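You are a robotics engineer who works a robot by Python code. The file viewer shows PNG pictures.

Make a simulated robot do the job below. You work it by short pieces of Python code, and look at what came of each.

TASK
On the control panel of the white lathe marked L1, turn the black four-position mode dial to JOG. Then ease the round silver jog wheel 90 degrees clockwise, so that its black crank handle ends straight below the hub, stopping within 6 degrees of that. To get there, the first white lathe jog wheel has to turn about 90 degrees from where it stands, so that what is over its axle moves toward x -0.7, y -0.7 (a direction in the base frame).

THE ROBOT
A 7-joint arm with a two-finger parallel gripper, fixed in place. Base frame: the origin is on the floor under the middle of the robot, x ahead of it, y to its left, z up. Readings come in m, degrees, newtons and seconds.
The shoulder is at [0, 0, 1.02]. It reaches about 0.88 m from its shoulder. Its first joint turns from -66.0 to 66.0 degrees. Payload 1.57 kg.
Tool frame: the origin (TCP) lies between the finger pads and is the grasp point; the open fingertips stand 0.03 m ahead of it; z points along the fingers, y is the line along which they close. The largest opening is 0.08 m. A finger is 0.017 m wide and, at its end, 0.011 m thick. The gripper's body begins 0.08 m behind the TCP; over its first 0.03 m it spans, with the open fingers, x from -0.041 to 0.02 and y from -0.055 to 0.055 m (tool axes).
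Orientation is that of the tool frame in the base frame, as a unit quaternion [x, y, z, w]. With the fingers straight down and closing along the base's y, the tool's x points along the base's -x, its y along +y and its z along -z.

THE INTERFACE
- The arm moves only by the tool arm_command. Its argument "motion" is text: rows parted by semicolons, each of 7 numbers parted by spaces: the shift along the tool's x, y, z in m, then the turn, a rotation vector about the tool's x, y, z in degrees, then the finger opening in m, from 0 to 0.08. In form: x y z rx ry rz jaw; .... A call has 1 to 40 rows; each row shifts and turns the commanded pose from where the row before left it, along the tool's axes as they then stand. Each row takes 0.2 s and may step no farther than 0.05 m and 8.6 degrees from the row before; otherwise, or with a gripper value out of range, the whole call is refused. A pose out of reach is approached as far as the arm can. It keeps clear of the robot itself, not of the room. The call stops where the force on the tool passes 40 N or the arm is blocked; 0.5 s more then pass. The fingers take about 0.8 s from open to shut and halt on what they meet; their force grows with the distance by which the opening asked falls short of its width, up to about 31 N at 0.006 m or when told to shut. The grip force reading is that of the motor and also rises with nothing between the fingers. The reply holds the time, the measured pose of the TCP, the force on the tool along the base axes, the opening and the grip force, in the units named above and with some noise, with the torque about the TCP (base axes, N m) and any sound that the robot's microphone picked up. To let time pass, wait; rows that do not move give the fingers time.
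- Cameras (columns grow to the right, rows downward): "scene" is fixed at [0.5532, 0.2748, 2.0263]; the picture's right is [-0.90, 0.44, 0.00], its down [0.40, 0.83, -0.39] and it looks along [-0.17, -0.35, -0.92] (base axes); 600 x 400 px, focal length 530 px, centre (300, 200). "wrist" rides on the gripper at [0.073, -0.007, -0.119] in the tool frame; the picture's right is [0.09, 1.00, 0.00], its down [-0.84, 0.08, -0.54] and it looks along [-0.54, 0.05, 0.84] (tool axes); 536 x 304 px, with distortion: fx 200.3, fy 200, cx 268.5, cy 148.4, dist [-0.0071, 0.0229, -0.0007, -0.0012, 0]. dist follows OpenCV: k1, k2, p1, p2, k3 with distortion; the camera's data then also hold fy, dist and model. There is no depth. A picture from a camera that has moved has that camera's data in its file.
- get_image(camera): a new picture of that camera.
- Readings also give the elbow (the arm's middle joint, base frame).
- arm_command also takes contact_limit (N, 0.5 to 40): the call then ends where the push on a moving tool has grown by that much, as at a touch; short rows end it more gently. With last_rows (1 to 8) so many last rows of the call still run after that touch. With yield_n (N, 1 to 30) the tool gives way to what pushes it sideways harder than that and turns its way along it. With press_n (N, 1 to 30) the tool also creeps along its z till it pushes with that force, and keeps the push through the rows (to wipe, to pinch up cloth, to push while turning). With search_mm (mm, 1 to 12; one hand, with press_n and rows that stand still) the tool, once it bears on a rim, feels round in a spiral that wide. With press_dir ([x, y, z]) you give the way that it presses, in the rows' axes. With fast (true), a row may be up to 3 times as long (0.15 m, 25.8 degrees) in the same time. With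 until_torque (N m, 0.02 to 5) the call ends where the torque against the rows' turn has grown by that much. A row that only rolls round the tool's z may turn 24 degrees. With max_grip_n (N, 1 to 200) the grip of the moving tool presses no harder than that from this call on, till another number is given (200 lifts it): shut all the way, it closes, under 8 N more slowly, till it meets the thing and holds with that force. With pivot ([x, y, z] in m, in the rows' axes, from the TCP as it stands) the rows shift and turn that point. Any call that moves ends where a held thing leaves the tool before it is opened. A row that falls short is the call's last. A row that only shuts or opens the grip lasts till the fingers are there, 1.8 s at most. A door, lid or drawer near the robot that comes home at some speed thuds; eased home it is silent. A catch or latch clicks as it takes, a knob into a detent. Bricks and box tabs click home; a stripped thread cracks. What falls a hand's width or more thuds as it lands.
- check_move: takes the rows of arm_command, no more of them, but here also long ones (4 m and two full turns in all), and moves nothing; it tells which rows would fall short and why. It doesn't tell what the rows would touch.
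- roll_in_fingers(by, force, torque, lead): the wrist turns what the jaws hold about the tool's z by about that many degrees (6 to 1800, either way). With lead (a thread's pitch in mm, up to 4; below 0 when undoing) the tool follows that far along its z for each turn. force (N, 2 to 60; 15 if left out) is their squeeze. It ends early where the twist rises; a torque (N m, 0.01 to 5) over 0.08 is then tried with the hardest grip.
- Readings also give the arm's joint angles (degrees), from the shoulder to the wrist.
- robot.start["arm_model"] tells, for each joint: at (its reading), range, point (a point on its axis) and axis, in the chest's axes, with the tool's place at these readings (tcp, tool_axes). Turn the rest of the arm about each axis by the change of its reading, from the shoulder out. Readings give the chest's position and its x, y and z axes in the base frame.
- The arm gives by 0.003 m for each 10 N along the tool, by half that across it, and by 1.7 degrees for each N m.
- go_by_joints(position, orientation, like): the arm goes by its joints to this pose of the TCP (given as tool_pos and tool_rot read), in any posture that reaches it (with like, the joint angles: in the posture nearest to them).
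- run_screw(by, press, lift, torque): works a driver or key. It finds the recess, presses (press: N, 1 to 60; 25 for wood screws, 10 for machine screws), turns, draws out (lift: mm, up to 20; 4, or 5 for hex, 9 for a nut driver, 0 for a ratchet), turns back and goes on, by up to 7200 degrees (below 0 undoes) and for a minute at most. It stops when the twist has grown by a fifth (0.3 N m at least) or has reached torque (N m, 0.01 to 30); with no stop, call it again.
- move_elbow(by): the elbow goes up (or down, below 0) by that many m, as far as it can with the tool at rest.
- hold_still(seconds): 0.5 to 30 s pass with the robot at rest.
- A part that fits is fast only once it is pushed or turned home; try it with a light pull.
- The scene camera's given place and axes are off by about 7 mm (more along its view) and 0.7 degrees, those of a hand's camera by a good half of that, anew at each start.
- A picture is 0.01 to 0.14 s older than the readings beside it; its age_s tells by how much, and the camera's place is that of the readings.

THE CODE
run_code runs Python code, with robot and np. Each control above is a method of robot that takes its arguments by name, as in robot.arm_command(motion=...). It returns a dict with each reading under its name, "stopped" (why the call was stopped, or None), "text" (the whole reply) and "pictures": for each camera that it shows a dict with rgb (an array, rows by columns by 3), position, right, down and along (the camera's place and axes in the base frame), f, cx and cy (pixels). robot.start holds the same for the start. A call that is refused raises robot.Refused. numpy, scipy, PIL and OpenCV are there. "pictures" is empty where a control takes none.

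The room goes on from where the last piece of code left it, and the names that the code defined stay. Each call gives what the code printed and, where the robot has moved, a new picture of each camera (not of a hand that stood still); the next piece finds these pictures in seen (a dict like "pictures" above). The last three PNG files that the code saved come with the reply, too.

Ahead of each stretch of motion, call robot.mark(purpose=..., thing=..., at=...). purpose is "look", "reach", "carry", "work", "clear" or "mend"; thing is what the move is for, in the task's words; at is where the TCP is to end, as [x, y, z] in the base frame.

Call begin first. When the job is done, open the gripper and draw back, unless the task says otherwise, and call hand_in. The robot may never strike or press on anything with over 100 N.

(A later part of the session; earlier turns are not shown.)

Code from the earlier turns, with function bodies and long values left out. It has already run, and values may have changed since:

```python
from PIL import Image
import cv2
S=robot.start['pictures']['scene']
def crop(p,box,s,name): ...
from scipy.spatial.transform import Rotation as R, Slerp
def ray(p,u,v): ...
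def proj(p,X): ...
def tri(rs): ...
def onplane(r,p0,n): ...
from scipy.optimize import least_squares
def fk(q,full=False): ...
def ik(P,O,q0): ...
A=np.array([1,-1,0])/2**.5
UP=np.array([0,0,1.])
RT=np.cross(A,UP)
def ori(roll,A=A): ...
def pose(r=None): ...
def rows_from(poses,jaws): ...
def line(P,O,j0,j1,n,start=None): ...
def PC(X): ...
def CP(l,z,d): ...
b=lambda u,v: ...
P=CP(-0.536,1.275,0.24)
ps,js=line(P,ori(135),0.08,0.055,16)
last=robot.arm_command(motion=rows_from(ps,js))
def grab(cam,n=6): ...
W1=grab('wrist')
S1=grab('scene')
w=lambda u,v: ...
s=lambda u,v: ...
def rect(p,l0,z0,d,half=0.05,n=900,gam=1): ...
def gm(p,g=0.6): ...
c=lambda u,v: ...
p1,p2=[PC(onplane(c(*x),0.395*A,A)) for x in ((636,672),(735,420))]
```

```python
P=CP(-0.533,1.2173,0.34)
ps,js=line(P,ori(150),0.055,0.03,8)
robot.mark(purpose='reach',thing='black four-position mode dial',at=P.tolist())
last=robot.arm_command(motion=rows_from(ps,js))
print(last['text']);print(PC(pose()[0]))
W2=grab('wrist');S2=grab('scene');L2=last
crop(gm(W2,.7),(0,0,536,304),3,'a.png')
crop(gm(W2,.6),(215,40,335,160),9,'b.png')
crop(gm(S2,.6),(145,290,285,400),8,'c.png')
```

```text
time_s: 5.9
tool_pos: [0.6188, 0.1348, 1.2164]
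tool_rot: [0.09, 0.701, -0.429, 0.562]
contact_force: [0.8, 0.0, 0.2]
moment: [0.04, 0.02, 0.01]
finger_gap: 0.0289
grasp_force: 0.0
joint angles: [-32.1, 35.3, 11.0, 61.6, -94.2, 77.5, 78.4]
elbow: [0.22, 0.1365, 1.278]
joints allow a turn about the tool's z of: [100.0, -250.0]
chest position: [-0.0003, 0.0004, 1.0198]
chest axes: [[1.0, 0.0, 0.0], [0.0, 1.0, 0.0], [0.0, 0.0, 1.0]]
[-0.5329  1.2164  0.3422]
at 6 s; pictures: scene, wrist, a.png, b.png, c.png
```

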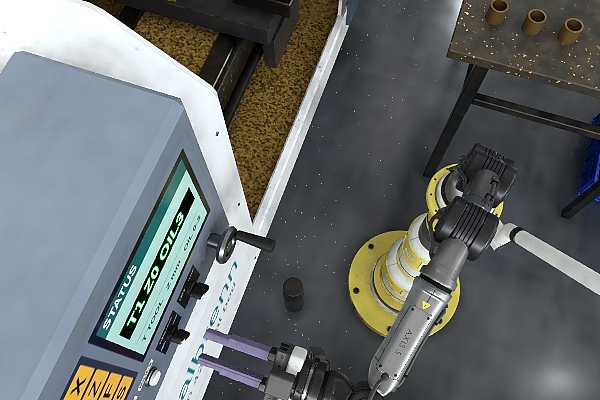

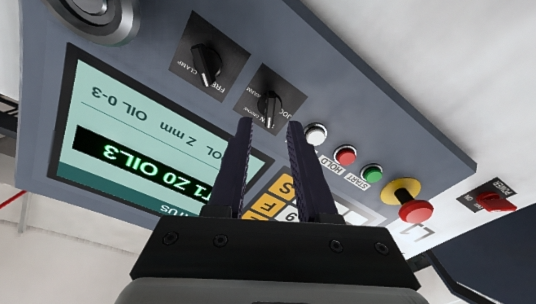

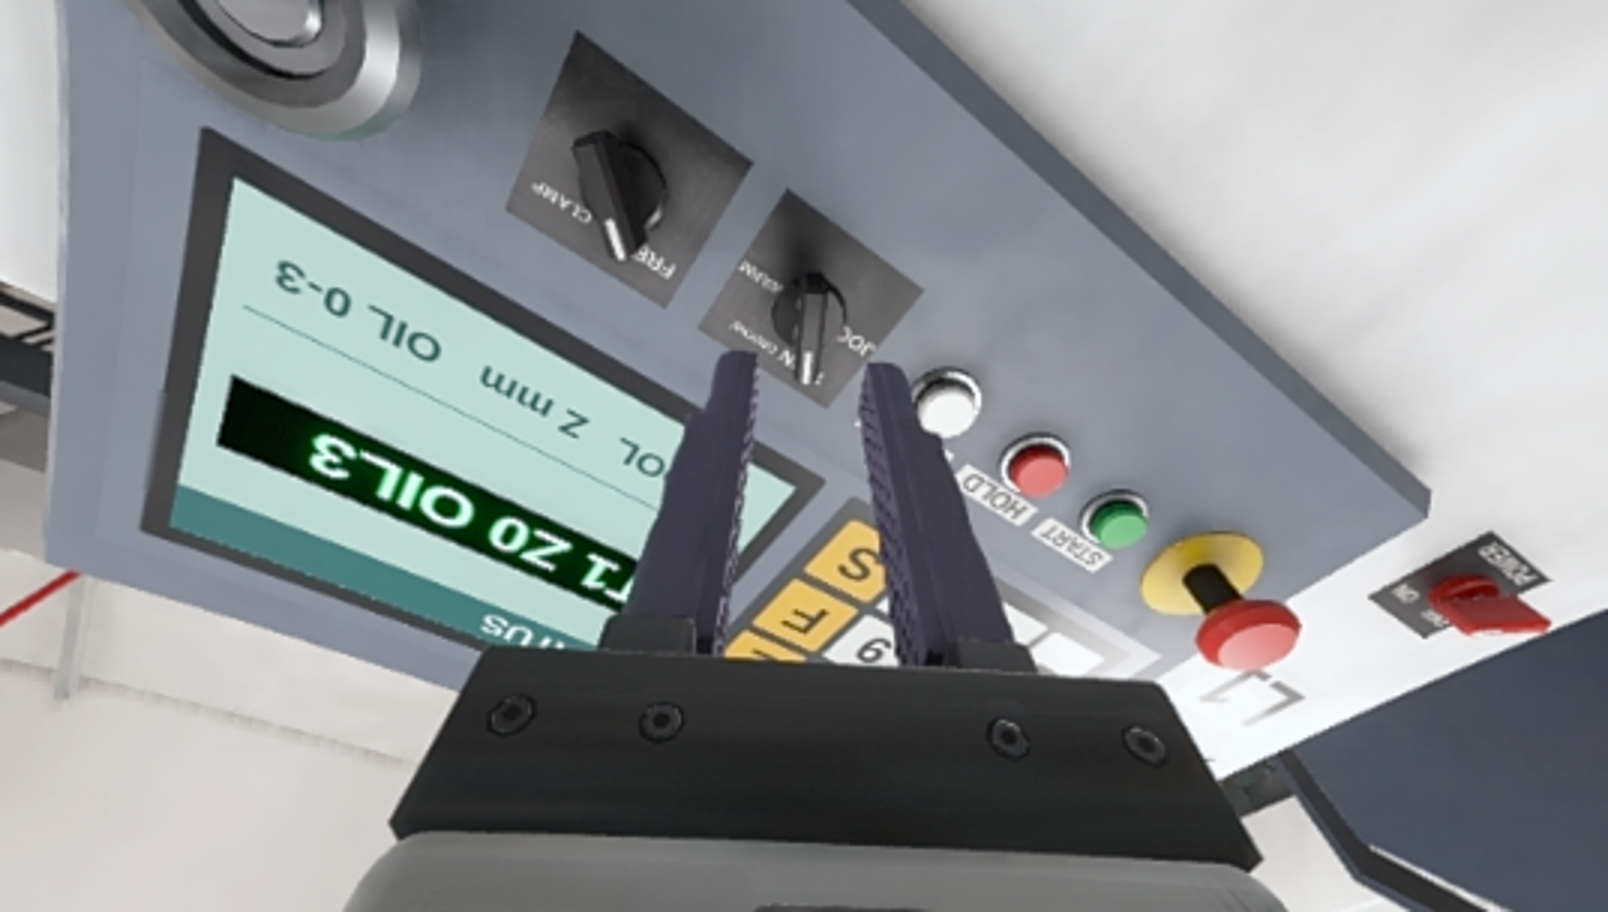

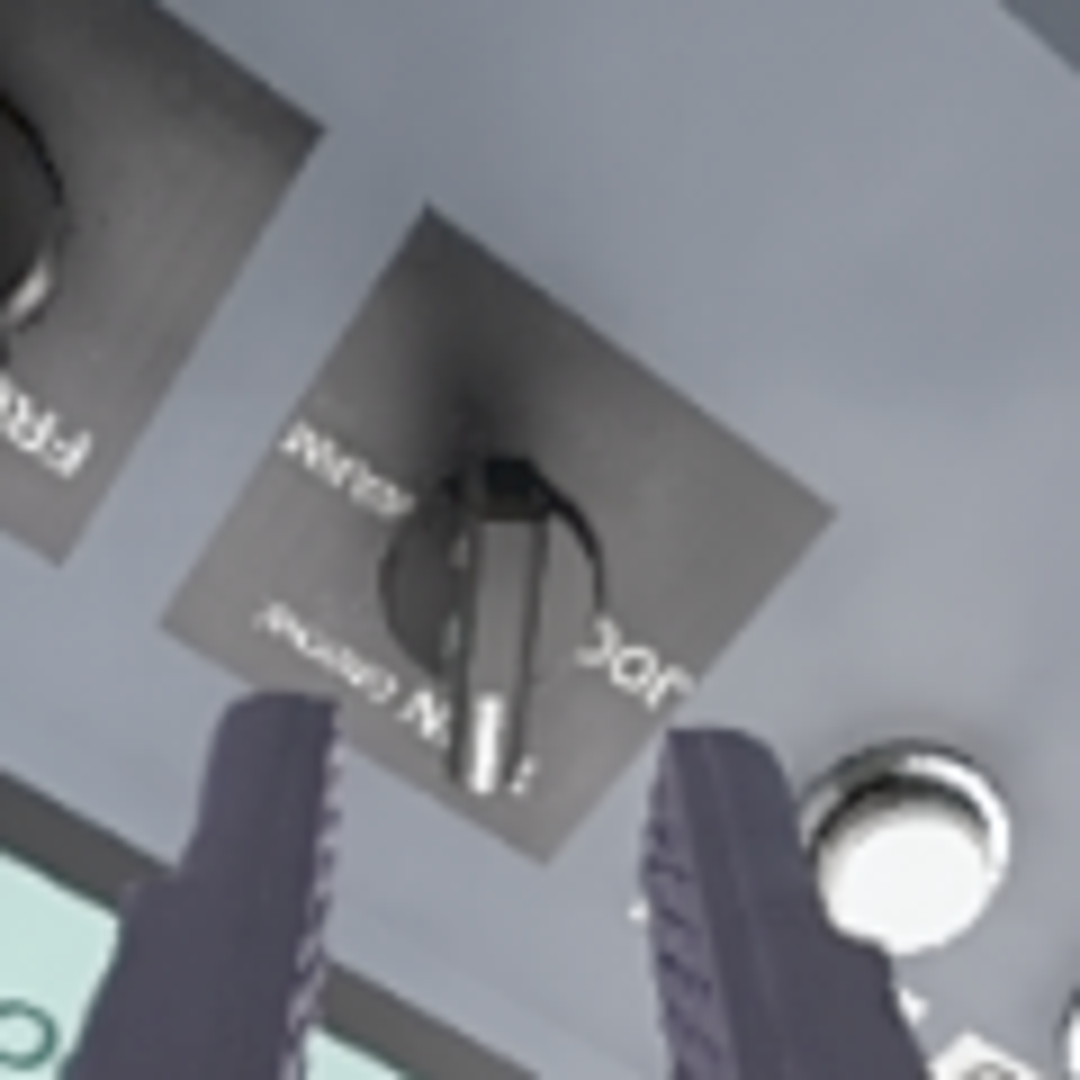

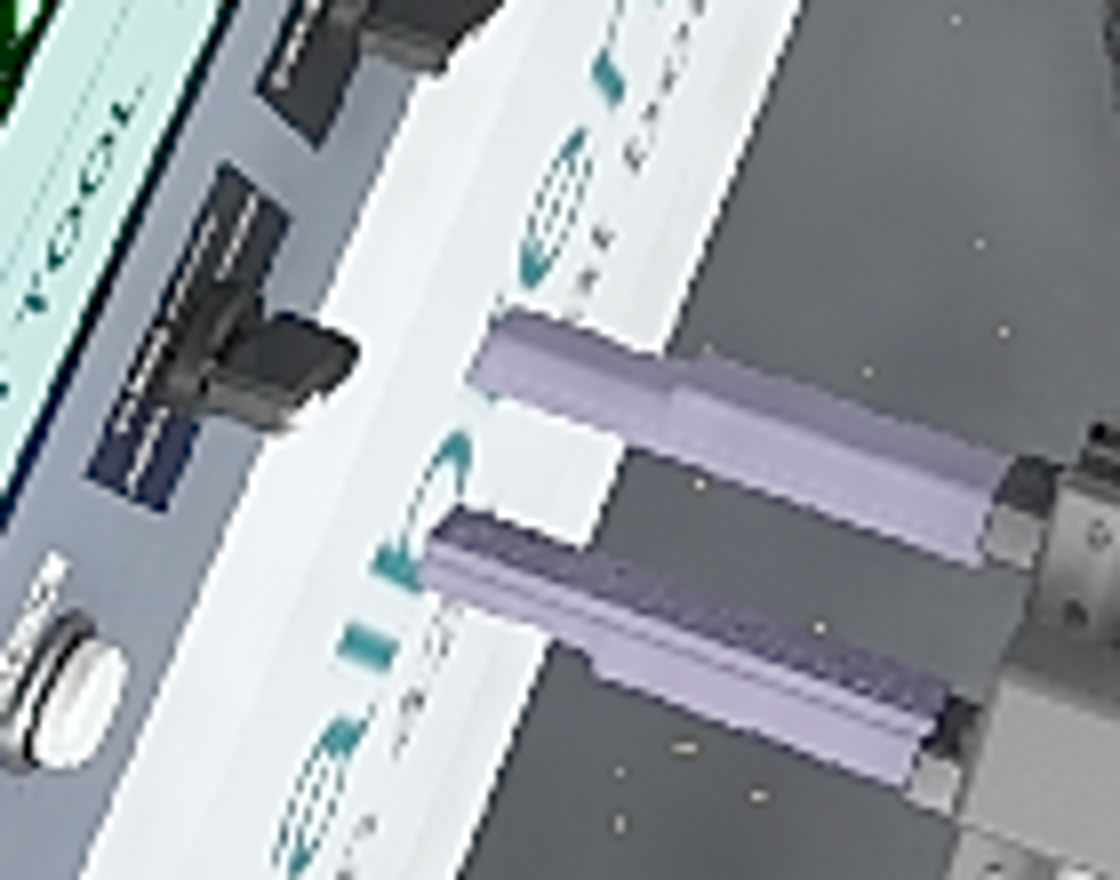

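```python
def cpx(x0,y0,s): return lambda u,v:np.array([x0+u/s-.5,y0+v/s-.5])
fb=cpx(145,260,12);f1=cpx(235,0,10);f2=cpx(215,40,9);f3=cpx(0,0,3);fs=cpx(0,0,2.5);fc=cpx(145,290,8);f6=cpx(120,200,6)
obs={'TR':[('S',fb(335,598)),('W1',f1(365,487)),('W2',f2(158,625))],
'BR':[('S',fb(440,688)),('W1',f1(714,168)),('W2',f2(427,203))],
'BL':[('S',fb(248,1130)),('W1',f1(944,547)),('W2',f2(838,512))],
'TL':[('S',fb(128,1075)),('W1',f1(610,818)),('W2',f2(545,865))],
'TL1':[('S',fb(383,497)),('W1',f1(305,407)),('W2',f2(62,568))],
'BL1':[('S',fb(478,587)),('W1',f1(652,70)),('W2',f2(326,128))],
'TR1':[('S',fb(578,55)),('W2',f3(505,209))],
'BR1':[('S',fb(662,172)),('W2',f3(577,30))],
'sTR':[('S',fs(457,372)),('W1',f3(258,202)),('W2',f3(139,530))],
'sBR':[('S',f6(543,62)),('W2',f3(203,125))],
'sBL':[('S',f6(137,973)),('W1',f3(866,314)),('W2',f3(826,481))],
'iBL':[('S',f6(140,932)),('W1',f3(841,317)),('W2',f3(795,488))],
'iBR':[('S',f6(523,75)),('W2',f3(234,178))],
}
cams={'S':S1,'W1':W1,'W2':W2}
def corr(p,x):
    B=np.c_[p['right'],p['down'],p['along']];B2=B@R.from_rotvec(x[3:6]).as_matrix()
    q=dict(p);q['position']=p['position']+B@x[:3];q['right'],q['down'],q['along']=B2.T;return q
P2,O2=pose(L2)
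names=list(obs)
def res(x):
    r=[];C={k:corr(v,x[:6] if k[0]=='S' else x[6:12]) for k,v in cams.items()}
    pt={}
    for i,nm in enumerate(names):
        l,z=x[14+2*i:16+2*i];X=CP(l,z,x[12]+x[13]*(l+.533)-(0.001 if nm[0] in 'si' else 0));pt[nm]=(l,z)
        for k,uv in obs[nm]: r+=list((proj(C[k],X)[0]-uv)/(.6 if nm[0] in 'si' else .3))
    g=0.0148
    r+=list((proj(C['S'],P2+O2@[0,g,.03])[0]-fc(442,523))/.7)
    r+=list((proj(C['W2'],P2+O2@[.007,g,.03])[0]-f2(668,730))/[.4,1.5])
    r+=list((proj(C['W2'],P2+O2@[.007,-g,.03])[0]-f2(335,697))/[.4,1.5])
    r+=list(x[:3]/.005)+list(x[3:6]/.008)+list(x[6:9]/.003)+list(x[9:12]/.005)
    for a_,b_ in (('TL','TR1'),('BL','BR1'),('sBL','sBR'),('iBL','iBR')): r.append((pt[a_][1]-pt[b_][1])/.0002)
    for a_,b_ in (('TL','BL'),('TR','BR'),('TR1','BR1'),('sTR','sBR')): r.append((pt[a_][0]-pt[b_][0])/.0002)
    return np.array(r)
x0=np.r_[np.zeros(12),.423,0,np.concatenate([PC(onplane(ray(S1,*obs[n][0][1]),.423*A,A))[:2] for n in names])]
sol=least_squares(res,x0,x_scale=.001);X=sol.x
print(X[:14],np.sqrt(np.mean(sol.fun**2)),np.sqrt(np.diag(np.linalg.inv(sol.jac.T@sol.jac)))[12:18])
for i,nm in enumerate(names):print(nm,X[14+2*i:16+2*i])
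print('centre',X[14:22].reshape(4,2).mean(0))
CS=lambda p:corr(p,X[:6]);CW=lambda p:corr(p,X[6:12])
print(PC(tri([ray(CS(S1),*fb(440,1000)),ray(CW(W1),*f1(636,672)),ray(CW(W2),*f2(482,795))])[0]))
print(PC(tri([ray(CS(S1),*fb(540,895)),ray(CW(W1),*f1(735,420)),ray(CW(W2),*f2(508,520))])[0]))
fw=cpx(195,210,12)
print('hub base',PC(onplane(ray(CS(S1),*fw(180,350)),X[12]*A,A)))
```

```text
[ 0.0014  0.0002  0.0111 -0.0002 -0.0109 -0.0011 -0.0002  0.0004 -0.0043
 -0.0003 -0.0013 -0.0001  0.4287  0.0024] 0.7250465621619918 [0.0009 0.004  0.0005 0.0007 0.0005 0.0007]
TR [-0.5035  1.2459]
BR [-0.5035  1.187 ]
BL [-0.5624  1.187 ]
TL [-0.5624  1.2458]
TL1 [-0.4904  1.246 ]
BL1 [-0.4903  1.1871]
TR1 [-0.4312  1.2459]
BR1 [-0.4312  1.187 ]
sTR [-0.3513  1.4709]
sBR [-0.3513  1.2753]
sBL [-0.5838  1.2753]
iBL [-0.5756  1.2865]
iBR [-0.3601  1.2865]
centre [-0.5329  1.2164]
[-0.5416  1.2304  0.4011]
[-0.525   1.2032  0.4015]
hub base [-0.3786  1.2168  0.4287]
at 6 s; pictures: none, as the robot has not moved
```

```python
DC=(-0.5329,1.2164)
P=CP(*DC,0.3835)
ps,js=line(P,ori(150),0.03,0.022,5)
robot.mark(purpose='reach',thing='black four-position mode dial',at=P.tolist())
last=robot.arm_command(motion=rows_from(ps,js),contact_limit=8)
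print(last['text']);print(PC(pose()[0]))
if not last['stopped']:
    last=robot.arm_command(motion='0 0 0 0 0 0 0',max_grip_n=25)
    print(last['text']);print(PC(pose()[0]))
W3=grab('wrist');S3=grab('scene')
crop(gm(W3,.6),(215,60,335,180),8,'b.png')
crop(gm(S3,.6),(145,290,285,400),7,'c.png')
```

```text
time_s: 7.9
tool_pos: [0.6475, 0.1079, 1.2161]
tool_rot: [0.092, 0.701, -0.432, 0.56]
contact_force: [0.5, -0.4, 0.3]
moment: [0.01, 0.01, 0.01]
finger_gap: 0.0229
grasp_force: 0.1
joint angles: [-28.1, 38.2, 9.7, 57.8, -94.7, 74.0, 76.4]
elbow: [0.2406, 0.1287, 1.2677]
joints allow a turn about the tool's z of: [100.0, -250.0]
chest position: [-0.0003, 0.0004, 1.0198]
chest axes: [[1.0, 0.0, 0.0], [0.0, 1.0, 0.0], [0.0, 0.0, 1.0]]
[-0.5341  1.2161  0.3816]
time_s: 9.7
tool_pos: [0.6487, 0.1064, 1.2168]
tool_rot: [0.092, 0.701, -0.432, 0.56]
contact_force: [0.5, 0.2, 0.2]
mean force: [-0.23, -0.06, 0.14]
moment: [0.03, 0.01, 0.02]
finger_gap: 0.009
grasp_force: 21.5
joint angles: [-28.1, 38.2, 9.7, 58.0, -94.7, 73.9, 76.6]
elbow: [0.2406, 0.1287, 1.2677]
joints allow a turn about the tool's z of: [100.0, -250.0]
chest position: [-0.0003, 0.0004, 1.0198]
chest axes: [[1.0, 0.0, 0.0], [0.0, 1.0, 0.0], [0.0, 0.0, 1.0]]
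[-0.5339  1.2168  0.3835]
at 10 s; pictures: scene, wrist, b.png, c.png
```

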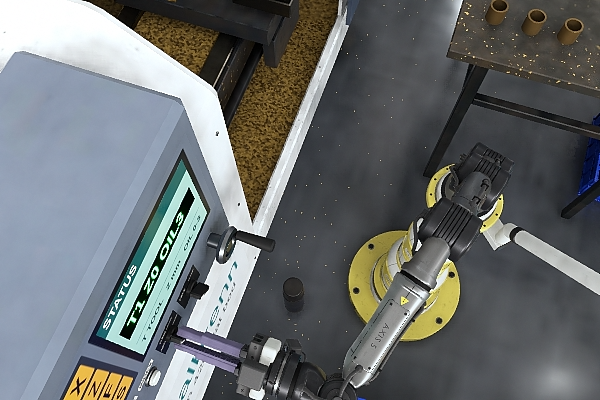

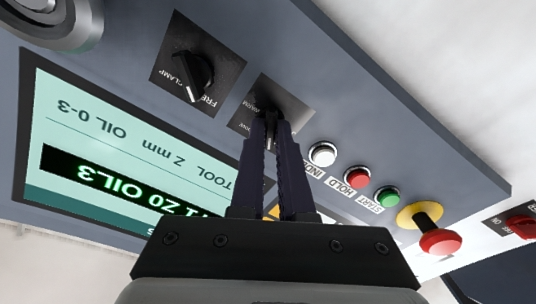

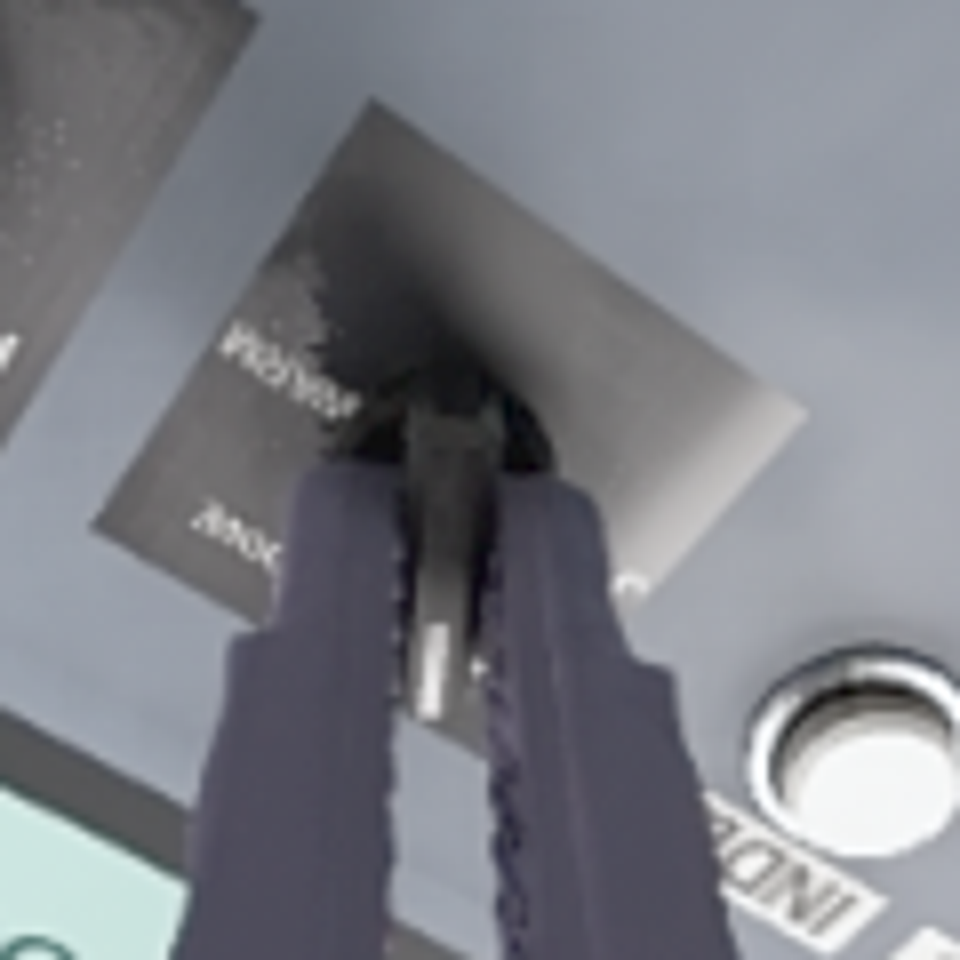

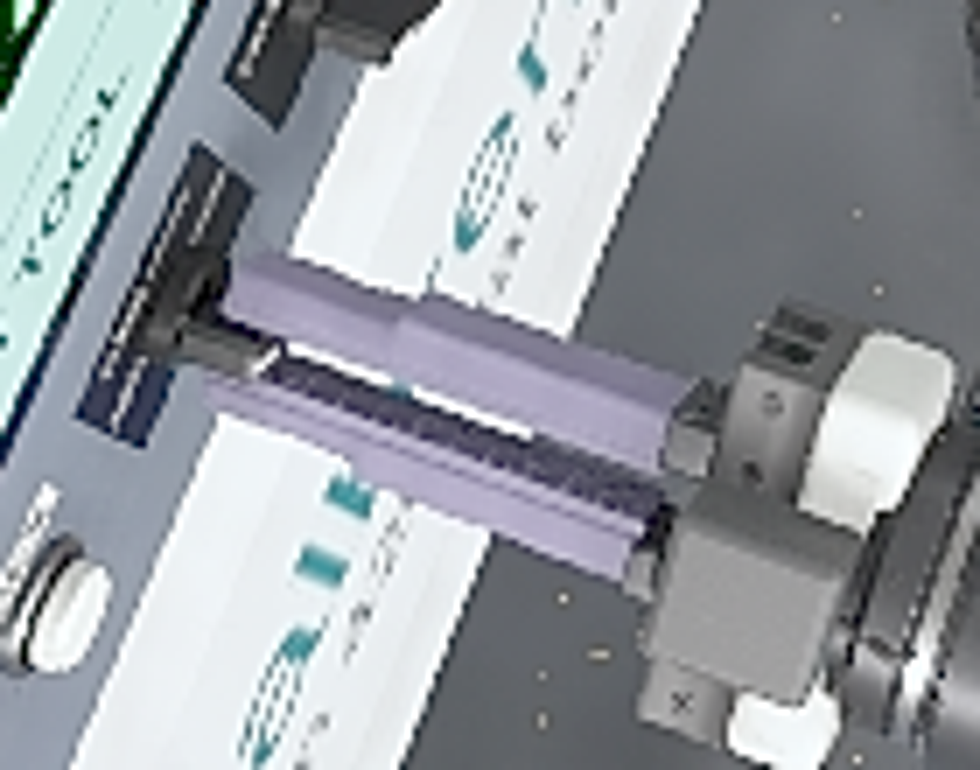

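```python
def roll(r=None):
    o=pose(r)[1];return np.degrees(np.arctan2(o[:,0]@RT,o[2,0]))
print(roll())
robot.mark(purpose='work',thing='black four-position mode dial',at=pose()[0].tolist())
last=robot.arm_command(motion='; '.join('0 0 0 0 0 %.2f 0'%-a for a in [4,7,8,8,8,8,7,5,3,2]),until_torque=0.7)
print(last['text']);print(PC(pose()[0]),roll())
W4=grab('wrist');S4=grab('scene')
crop(gm(W4,.6),(215,60,335,180),8,'b.png')
crop(gm(S4,.6),(145,290,285,400),7,'c.png')
```

```text
149.8292312077566
time_s: 12.1
tool_pos: [0.6483, 0.1063, 1.2135]
tool_rot: [0.27, -0.653, 0.654, -0.27]
contact_force: [1.6, 1.2, 0.3]
moment: [0.09, -0.11, 0.02]
finger_gap: 0.009
grasp_force: 22.3
joint angles: [-28.1, 39.8, 6.1, 60.6, -94.9, 73.8, 17.2]
elbow: [0.2387, 0.1271, 1.2702]
joints allow a turn about the tool's z of: [160.0, -190.0]
chest position: [-0.0002, 0.0005, 1.0198]
chest axes: [[1.0, 0.0, -0.0001], [0.0, 1.0, -0.0001], [0.0001, 0.0001, 1.0]]
heard: click
[-0.5336  1.2135  0.3833] 89.96905790679507
at 12 s; pictures: scene, wrist, b.png, c.png
```

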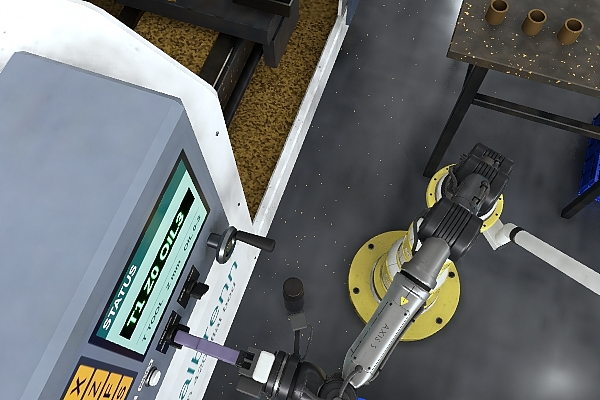

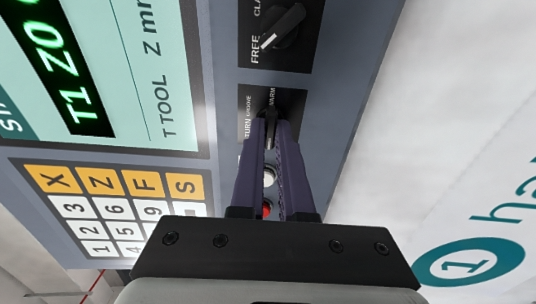

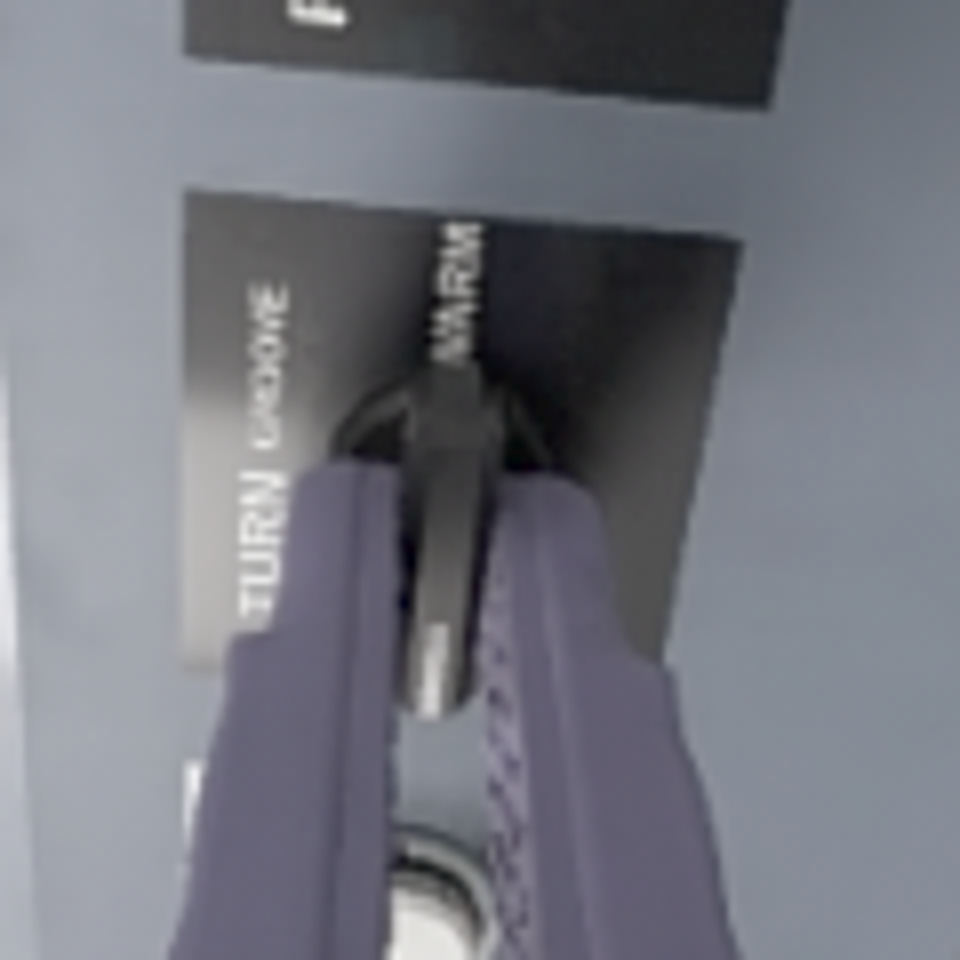

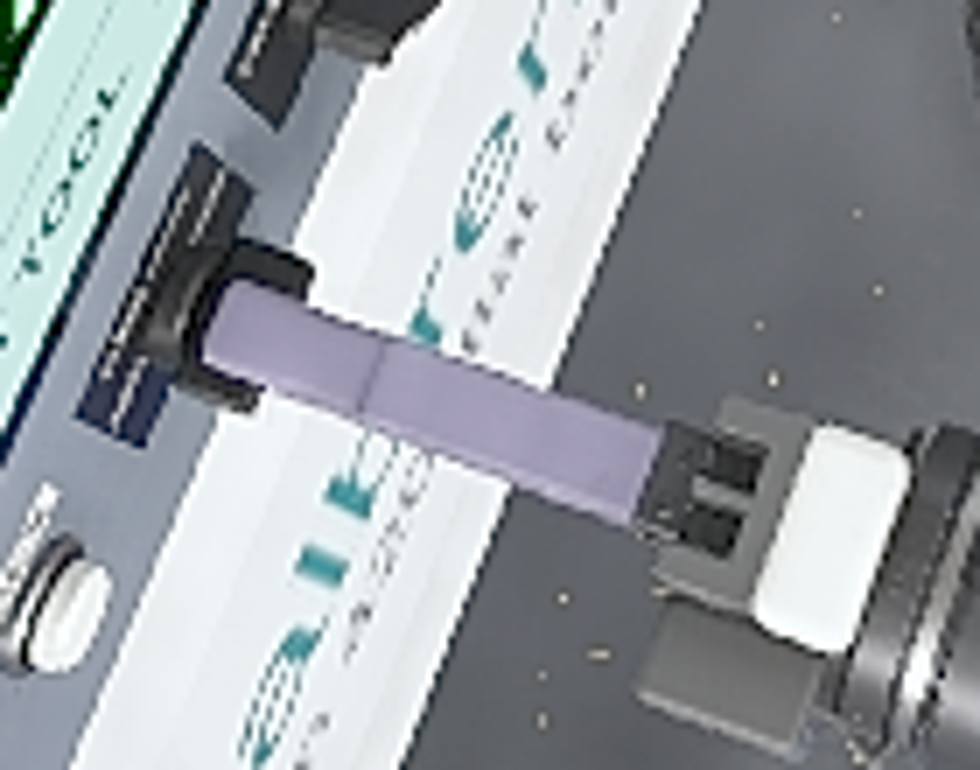

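```python
for nm,x in dict(hubbase=(180,350),rim=(375,420),hubfront=(415,437),hbase=(500,298),htip=(925,432),rimL=(305,645),rimR=(465,198),tipa=(945,352),tipb=(895,508)).items():
    print(nm,PC(onplane(ray(CS(S1),*fw(*x)),[0,0,1.2164],UP)))
def meanpose(n=10):
    rs=[robot.get_image(camera='wrist') for _ in range(n)]
    return rs
r=robot.get_image(camera='wrist');print(r.keys())
def tcp_from_cam(p):
    # TCP from the wrist camera's pose, by way of the start reading
    B0=np.c_[W2['right'],W2['down'],W2['along']];B=np.c_[p['right'],p['down'],p['along']]
    O=B@B0.T@O2
    return p['position']-O@np.array([0.073,-0.007,-0.119]),O
for p in (W2,W3,W4):print(PC(tcp_from_cam(p)[0]))
```

```text
hubbase [-0.3785  1.2164  0.4288]
rim [-0.379   1.2164  0.4007]
hubfront [-0.3795  1.2164  0.3948]
hbase [-0.3578  1.2164  0.3915]
htip [-0.3567  1.2164  0.3315]
rimL [-0.4104  1.2164  0.3976]
rimR [-0.3463  1.2164  0.4012]
tipa [-0.3455  1.2164  0.3329]
tipb [-0.3678  1.2164  0.3316]
dict_keys(['stopped', 'text', 'taken', 'pictures'])
[-0.5322  1.2155  0.3418]
[-0.5331  1.2165  0.3822]
[-0.5329  1.214   0.3826]
at 12 s; pictures: none, as the robot has not moved
```

```python
P=CP(-0.5325,1.2155,0.345)
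robot.mark(purpose='clear',thing='black four-position mode dial',at=P.tolist())
ps,js=line(P,ori(90),0.026,0.034,3)
last=robot.arm_command(motion='0 0 0 0 0 0 0.026; '+rows_from(ps,js))
print(last['text'])
W5=grab('wrist');S5=grab('scene')
def bez(ctrl,O,j0,j1,n):
    p0,o0=pose();C=np.array([p0]+list(ctrl));rv=R.from_matrix(o0.T@O).as_rotvec()
    t=np.linspace(0,1,n+1); t=0.5*t+0.5*(3*t*t-2*t**3);ps=[]
    for x in t:
        Q=C.copy()
        while len(Q)>1:Q=Q[:-1]*(1-x)+Q[1:]*x
        ps.append((Q[0],o0@R.from_rotvec(rv*x).as_matrix()))
    return ps,[j0+(j1-j0)*x for x in t[1:]]
if not last['stopped'] and 'heard' not in last['text']:
    P=CP(-0.3568,1.2164,0.278)
    ps,js=bez([CP(-0.51,1.216,0.285),CP(-0.40,1.2164,0.262),P],ori(90),0.034,0.044,10)
    robot.mark(purpose='reach',thing='black crank handle of the jog wheel',at=P.tolist())
    last=robot.arm_command(motion=rows_from(ps,js))
    print(last['text']);print(PC(pose()[0]),roll())
    W6=grab('wrist');S6=grab('scene');L6=last
    crop(gm(W6,.7),(205,20,345,150),8,'b.png')
    crop(gm(S6,.6),(145,210,345,360),6,'c.png')
crop(gm(W5,.6),(215,40,335,160),8,'a.png')
```

```text
time_s: 13.7
tool_pos: [0.6209, 0.1314, 1.218]
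tool_rot: [0.271, -0.653, 0.653, -0.272]
contact_force: [0.1, 0.5, 1.1]
moment: [0.0, -0.02, 0.01]
finger_gap: 0.0351
grasp_force: 0.0
joint angles: [-31.8, 37.2, 7.1, 63.5, -94.2, 77.3, 18.4]
elbow: [0.2233, 0.1394, 1.2809]
joints allow a turn about the tool's z of: [160.0, -190.0]
chest position: [-0.0003, 0.0004, 1.0198]
chest axes: [[1.0, 0.0, 0.0], [0.0, 1.0, 0.0], [0.0, 0.0, 1.0]]
time_s: 16.3
tool_pos: [0.4464, 0.0556, 1.2154]
tool_rot: [0.271, -0.652, 0.654, -0.271]
contact_force: [-0.1, 0.8, 0.7]
moment: [0.01, 0.02, -0.01]
finger_gap: 0.0449
grasp_force: 0.0
joint angles: [-36.2, 3.1, 19.7, 103.2, -95.3, 82.9, 36.3]
elbow: [0.0863, 0.0646, 1.3649]
joints allow a turn about the tool's z of: [140.0, -210.0]
chest position: [-0.0003, 0.0004, 1.0198]
chest axes: [[1.0, 0.0, 0.0], [0.0, 1.0, 0.0], [0.0, 0.0, 1.0]]
[-0.355   1.2154  0.2763] 89.93787279201291
at 16 s; pictures: scene, wrist, b.png, c.png, a.png
```

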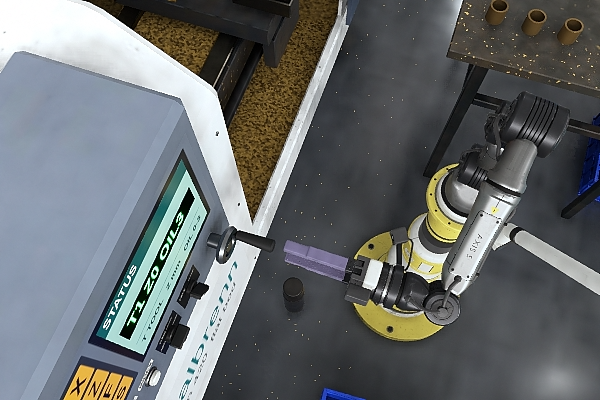

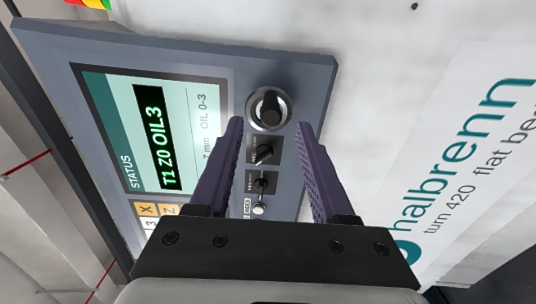

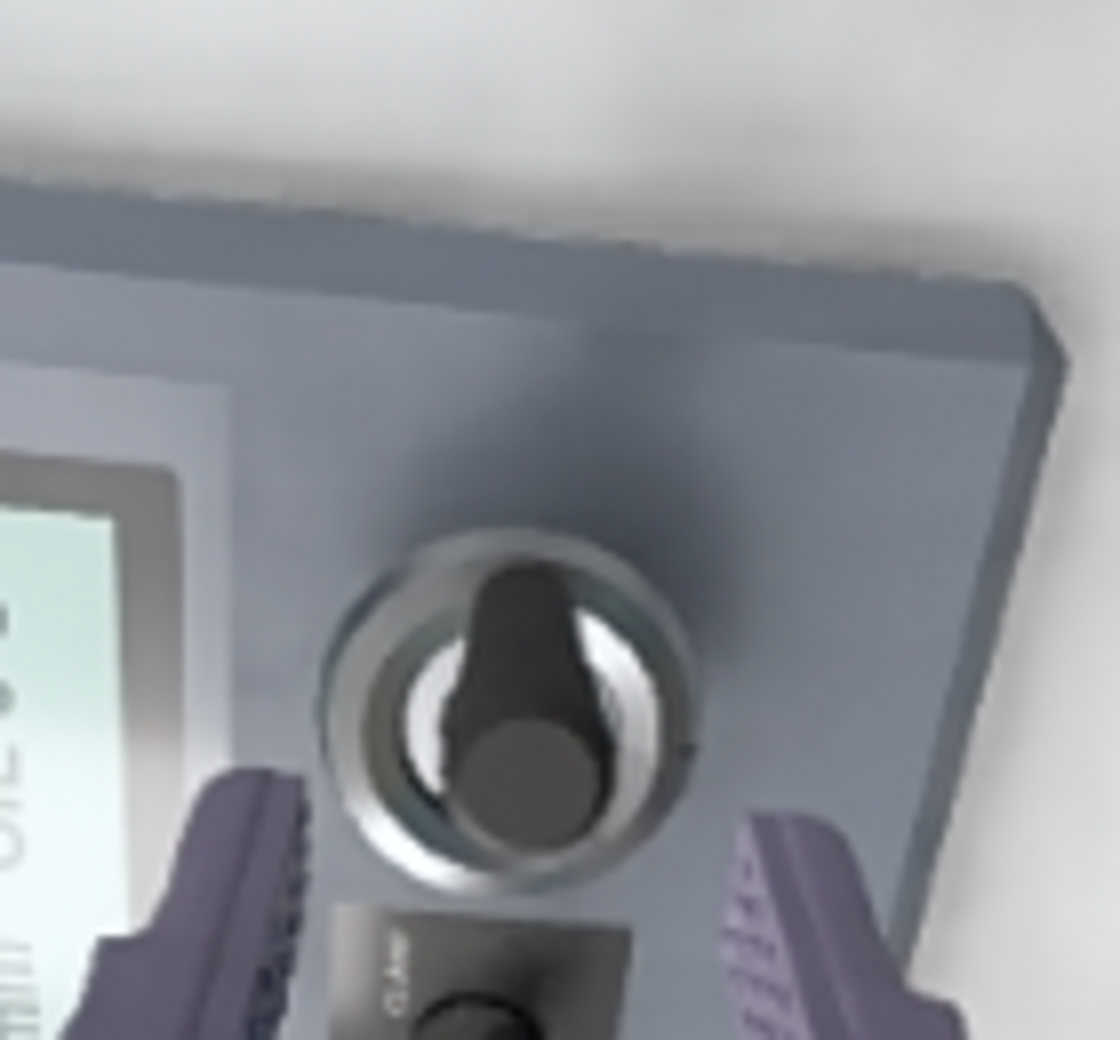

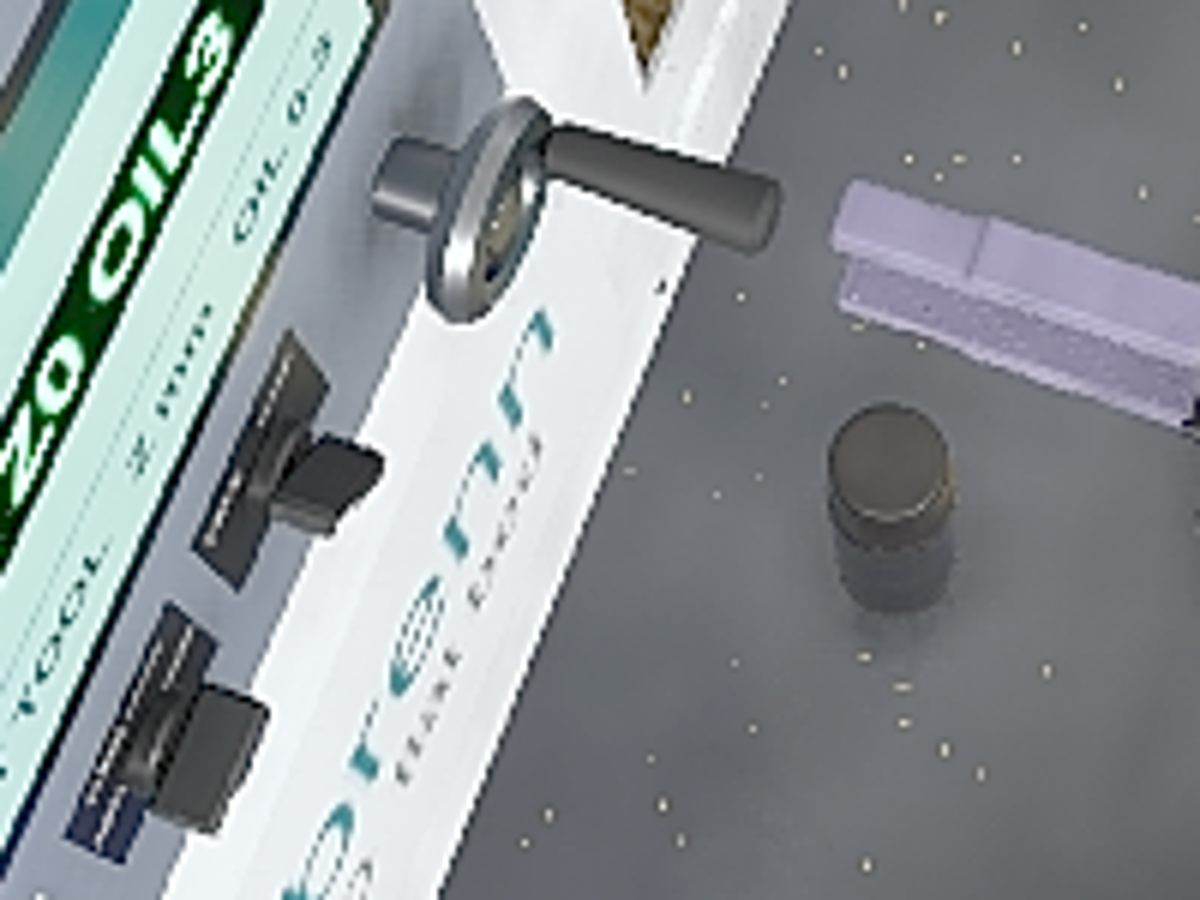

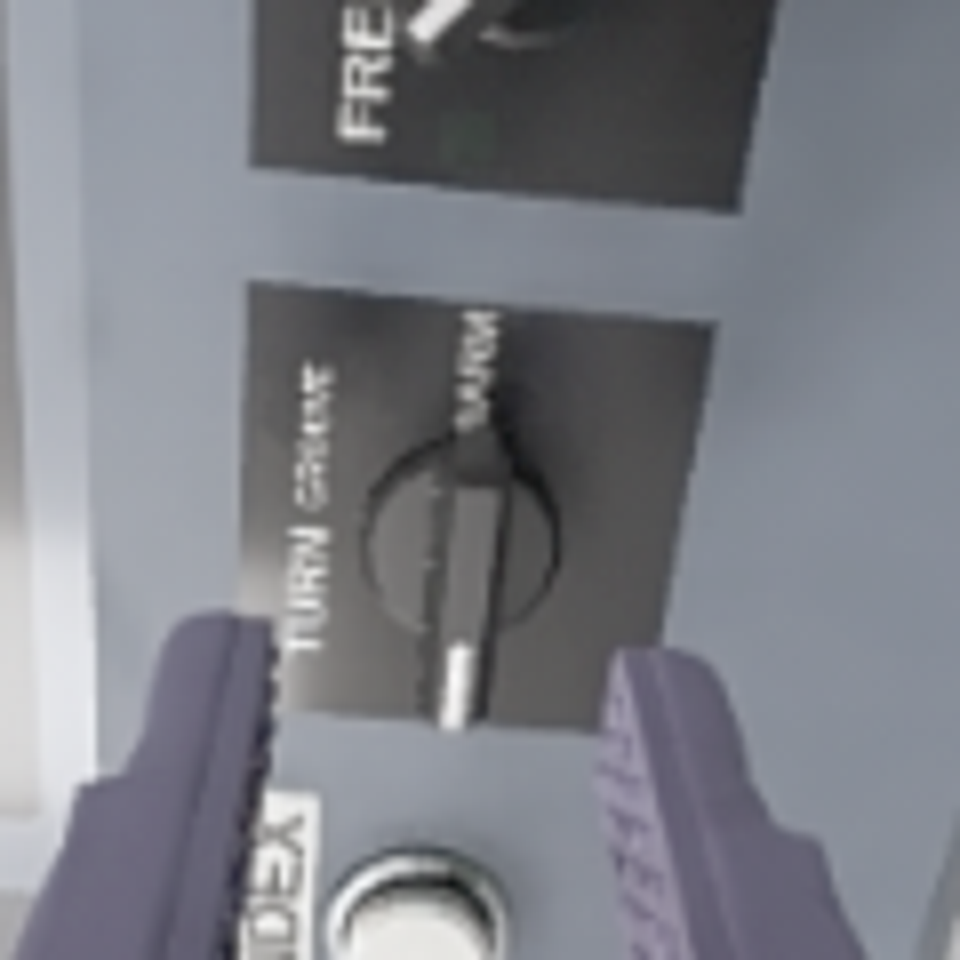

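```python
f7=cpx(205,20,8)
Xh,e=tri([ray(CS(S1),*fw(925,432)),ray(CW(W6),*f7(527,785))]);print('tip',PC(Xh),e)
print('tip by wrist',PC(onplane(ray(CW(W6),*f7(527,785)),.331*A,A)))
def circ(pts):
    pts=np.array(pts)[:,:2]
    r=least_squares(lambda x:np.linalg.norm(pts-x[:2],axis=1)-x[2],np.r_[pts.mean(0),.03]);return r.x,np.abs(r.fun).max()
rimpx=[(510,528),(410,560),(340,635),(318,715),(340,805),(410,872),(505,895),(610,868),(680,795),(703,715),(680,625),(610,552)]
for d in (.398,.401,.404):print(d,circ([PC(onplane(ray(CW(W6),*f7(*x)),d*A,A)) for x in rimpx]))
for x in ((331,903),(634,926)):print(PC(onplane(ray(CW(W6),*f7(*x)),.4287*A,A)))
rim2=[(128,0),(175,55),(240,105),(300,131),(350,139),(395,120),(418,80),(421,20)]
for d in (.401,.404,.407):print(d,circ([PC(onplane(ray(CW(W2),*f3(*x)),d*A,A)) for x in rim2]))
print(PC(tcp_from_cam(W6)[0]))
def overlay(p,box,s,name,ang,hub=(-0.379,1.2164),rr=0.022,g=.6):
    im=np.array(Image.fromarray(gm(p,g)).crop(box).resize(((box[2]-box[0])*s,(box[3]-box[1])*s),Image.BICUBIC))
    h=(hub[0]+rr*np.sin(np.radians(ang)),hub[1]+rr*np.cos(np.radians(ang)))
    for c_,d,r_,col in ((hub,.402,.0325,(255,0,0)),(h,.331,.0095,(0,255,0)),(h,.392,.007,(255,255,0))):
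        t=np.linspace(0,2*np.pi,60)
        uv=(proj(p,np.array([CP(c_[0]+r_*np.cos(a),c_[1]+r_*np.sin(a),d) for a in t]))+.5-box[:2])*s
        cv2.polylines(im,[uv.round().astype(np.int32)],True,col,1)
    Image.fromarray(im).save(name)
overlay(CW(W6),(230,70,310,145),12,'a.png',90)
overlay(CS(S6),(195,210,285,280),12,'b.png',90)
```

```text
tip [-0.3577  1.2148  0.3311] [0.0014808614882957341, 0.0014808614882957322]
tip by wrist [-0.3592  1.2143  0.331 ]
0.398 (array([-0.3787,  1.2148,  0.0313]), np.float64(0.0006713734742478279))
0.401 (array([-0.3799,  1.2147,  0.0317]), np.float64(0.0006795853176507667))
0.404 (array([-0.3811,  1.2146,  0.032 ]), np.float64(0.0006877971610630973))
[-0.4312  1.2452  0.4287]
[-0.4306  1.1857  0.4287]
0.401 (array([-0.377 ,  1.2157,  0.0332]), np.float64(0.0005116736777446562))
0.404 (array([-0.3752,  1.2167,  0.0337]), np.float64(0.0005201206037204267))
0.407 (array([-0.3733,  1.2177,  0.0343]), np.float64(0.0005285675296293688))
[-0.3548  1.2155  0.2755]
at 16 s; pictures: a.png, b.png
```

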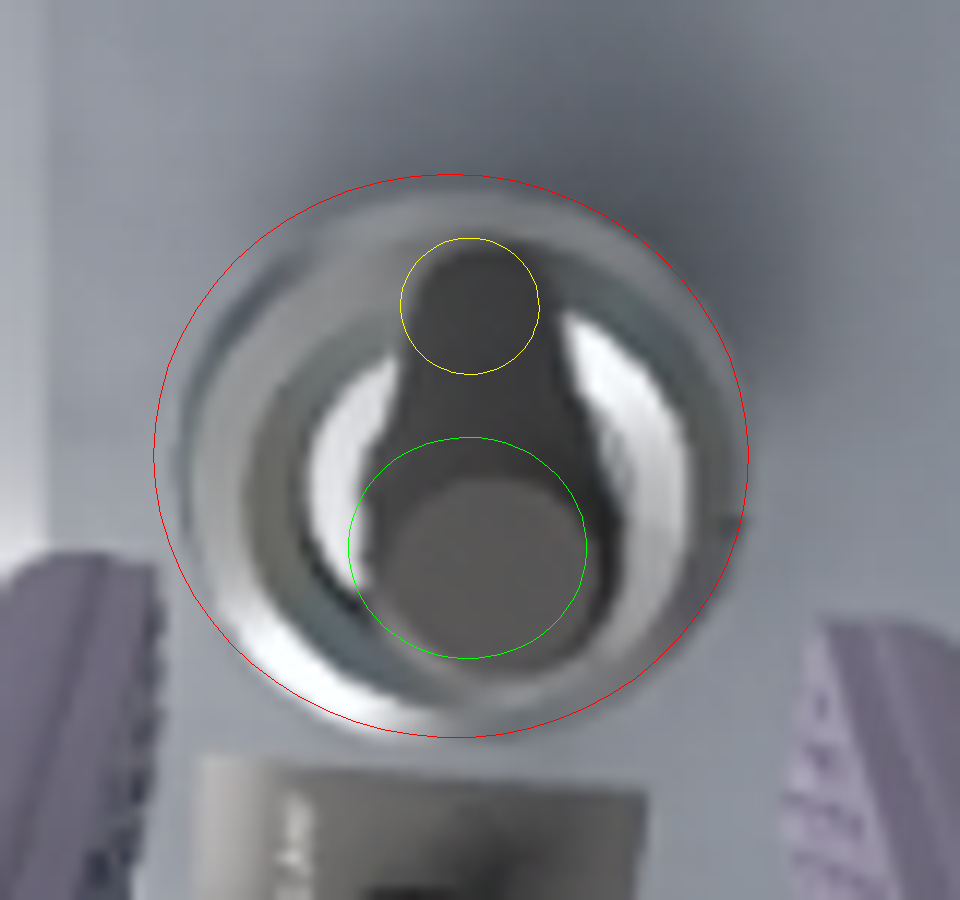

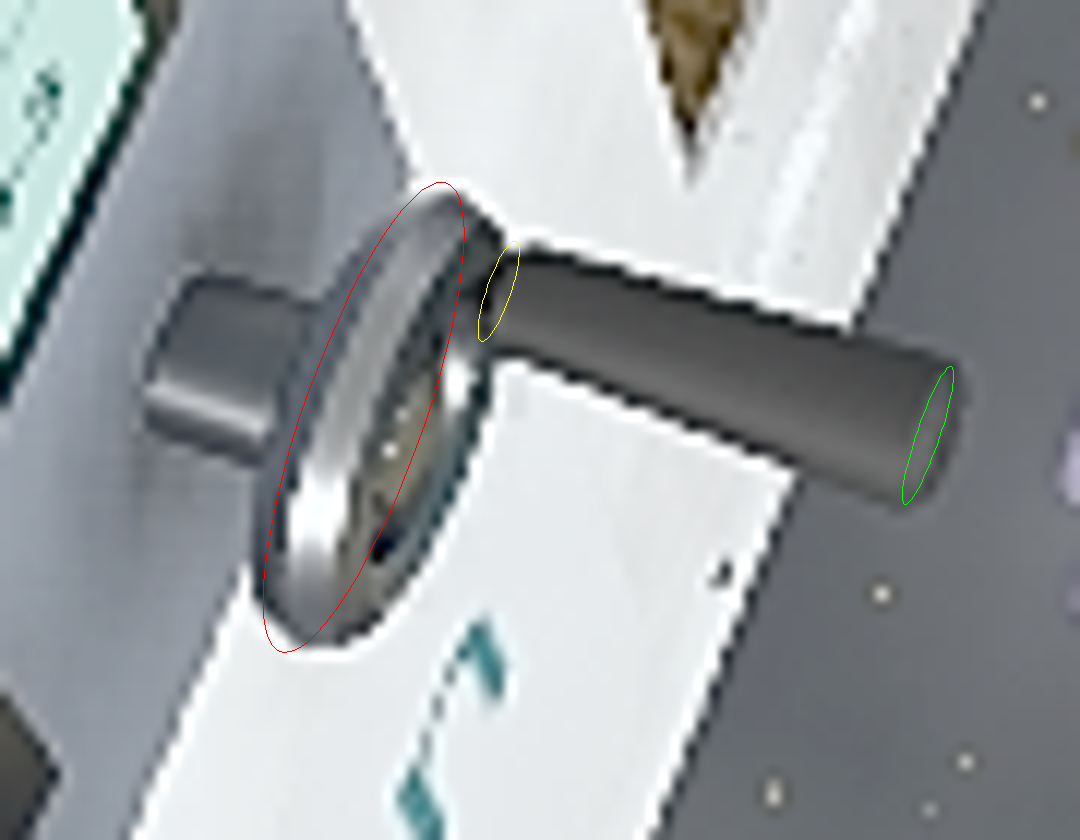

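```python
P=CP(-0.357,1.2150,0.340)
ps,js=line(P,ori(90),0.044,0.034,6)
robot.mark(purpose='reach',thing='black crank handle of the jog wheel',at=P.tolist())
last=robot.arm_command(motion=rows_from(ps,js),contact_limit=8)
print(last['text']);print(PC(pose()[0]))
if not last['stopped']:
    last=robot.arm_command(motion='0 0 0 0 0 0 0',max_grip_n=25)
    print(last['text']);print(PC(pose()[0]))
W7=grab('wrist');S7=grab('scene');print(PC(tcp_from_cam(W7)[0]))
HUB=(-0.3787,1.2152)
overlay(CW(W7),(215,70,335,190),8,'a.png',90,HUB,.0215)
overlay(CS(S7),(195,210,305,290),10,'b.png',90,HUB,.0215)
```

```text
time_s: 19.3
tool_pos: [0.494, 0.0125, 1.2156]
tool_rot: [0.27, -0.653, 0.654, -0.27]
contact_force: [0.5, -0.5, 0.6]
moment: [0.01, 0.02, 0.01]
finger_gap: 0.0329
grasp_force: 0.0
joint angles: [-26.5, 5.9, 19.3, 99.7, -100.8, 75.0, 36.3]
elbow: [0.1102, 0.0541, 1.3608]
joints allow a turn about the tool's z of: [140.0, -210.0]
chest position: [-0.0003, 0.0004, 1.0198]
chest axes: [[1.0, 0.0, 0.0], [0.0, 1.0, 0.0], [0.0, 0.0, 1.0]]
[-0.3581  1.2156  0.3405]
time_s: 20.0
tool_pos: [0.494, 0.0123, 1.2155]
tool_rot: [0.27, -0.653, 0.654, -0.27]
contact_force: [0.0, 0.6, 0.0]
mean force: [-0.13, -0.18, -0.01]
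moment: [0.02, 0.01, 0.01]
finger_gap: 0.0218
grasp_force: 24.7
joint angles: [-26.5, 5.9, 19.3, 99.7, -100.7, 75.0, 36.2]
elbow: [0.1102, 0.0541, 1.3608]
joints allow a turn about the tool's z of: [140.0, -210.0]
chest position: [-0.0003, 0.0004, 1.0198]
chest axes: [[1.0, 0.0, 0.0], [0.0, 1.0, 0.0], [0.0, 0.0, 1.0]]
[-0.358   1.2155  0.3406]
[-0.3562  1.2151  0.3414]
at 20 s; pictures: scene, wrist, a.png, b.png
```

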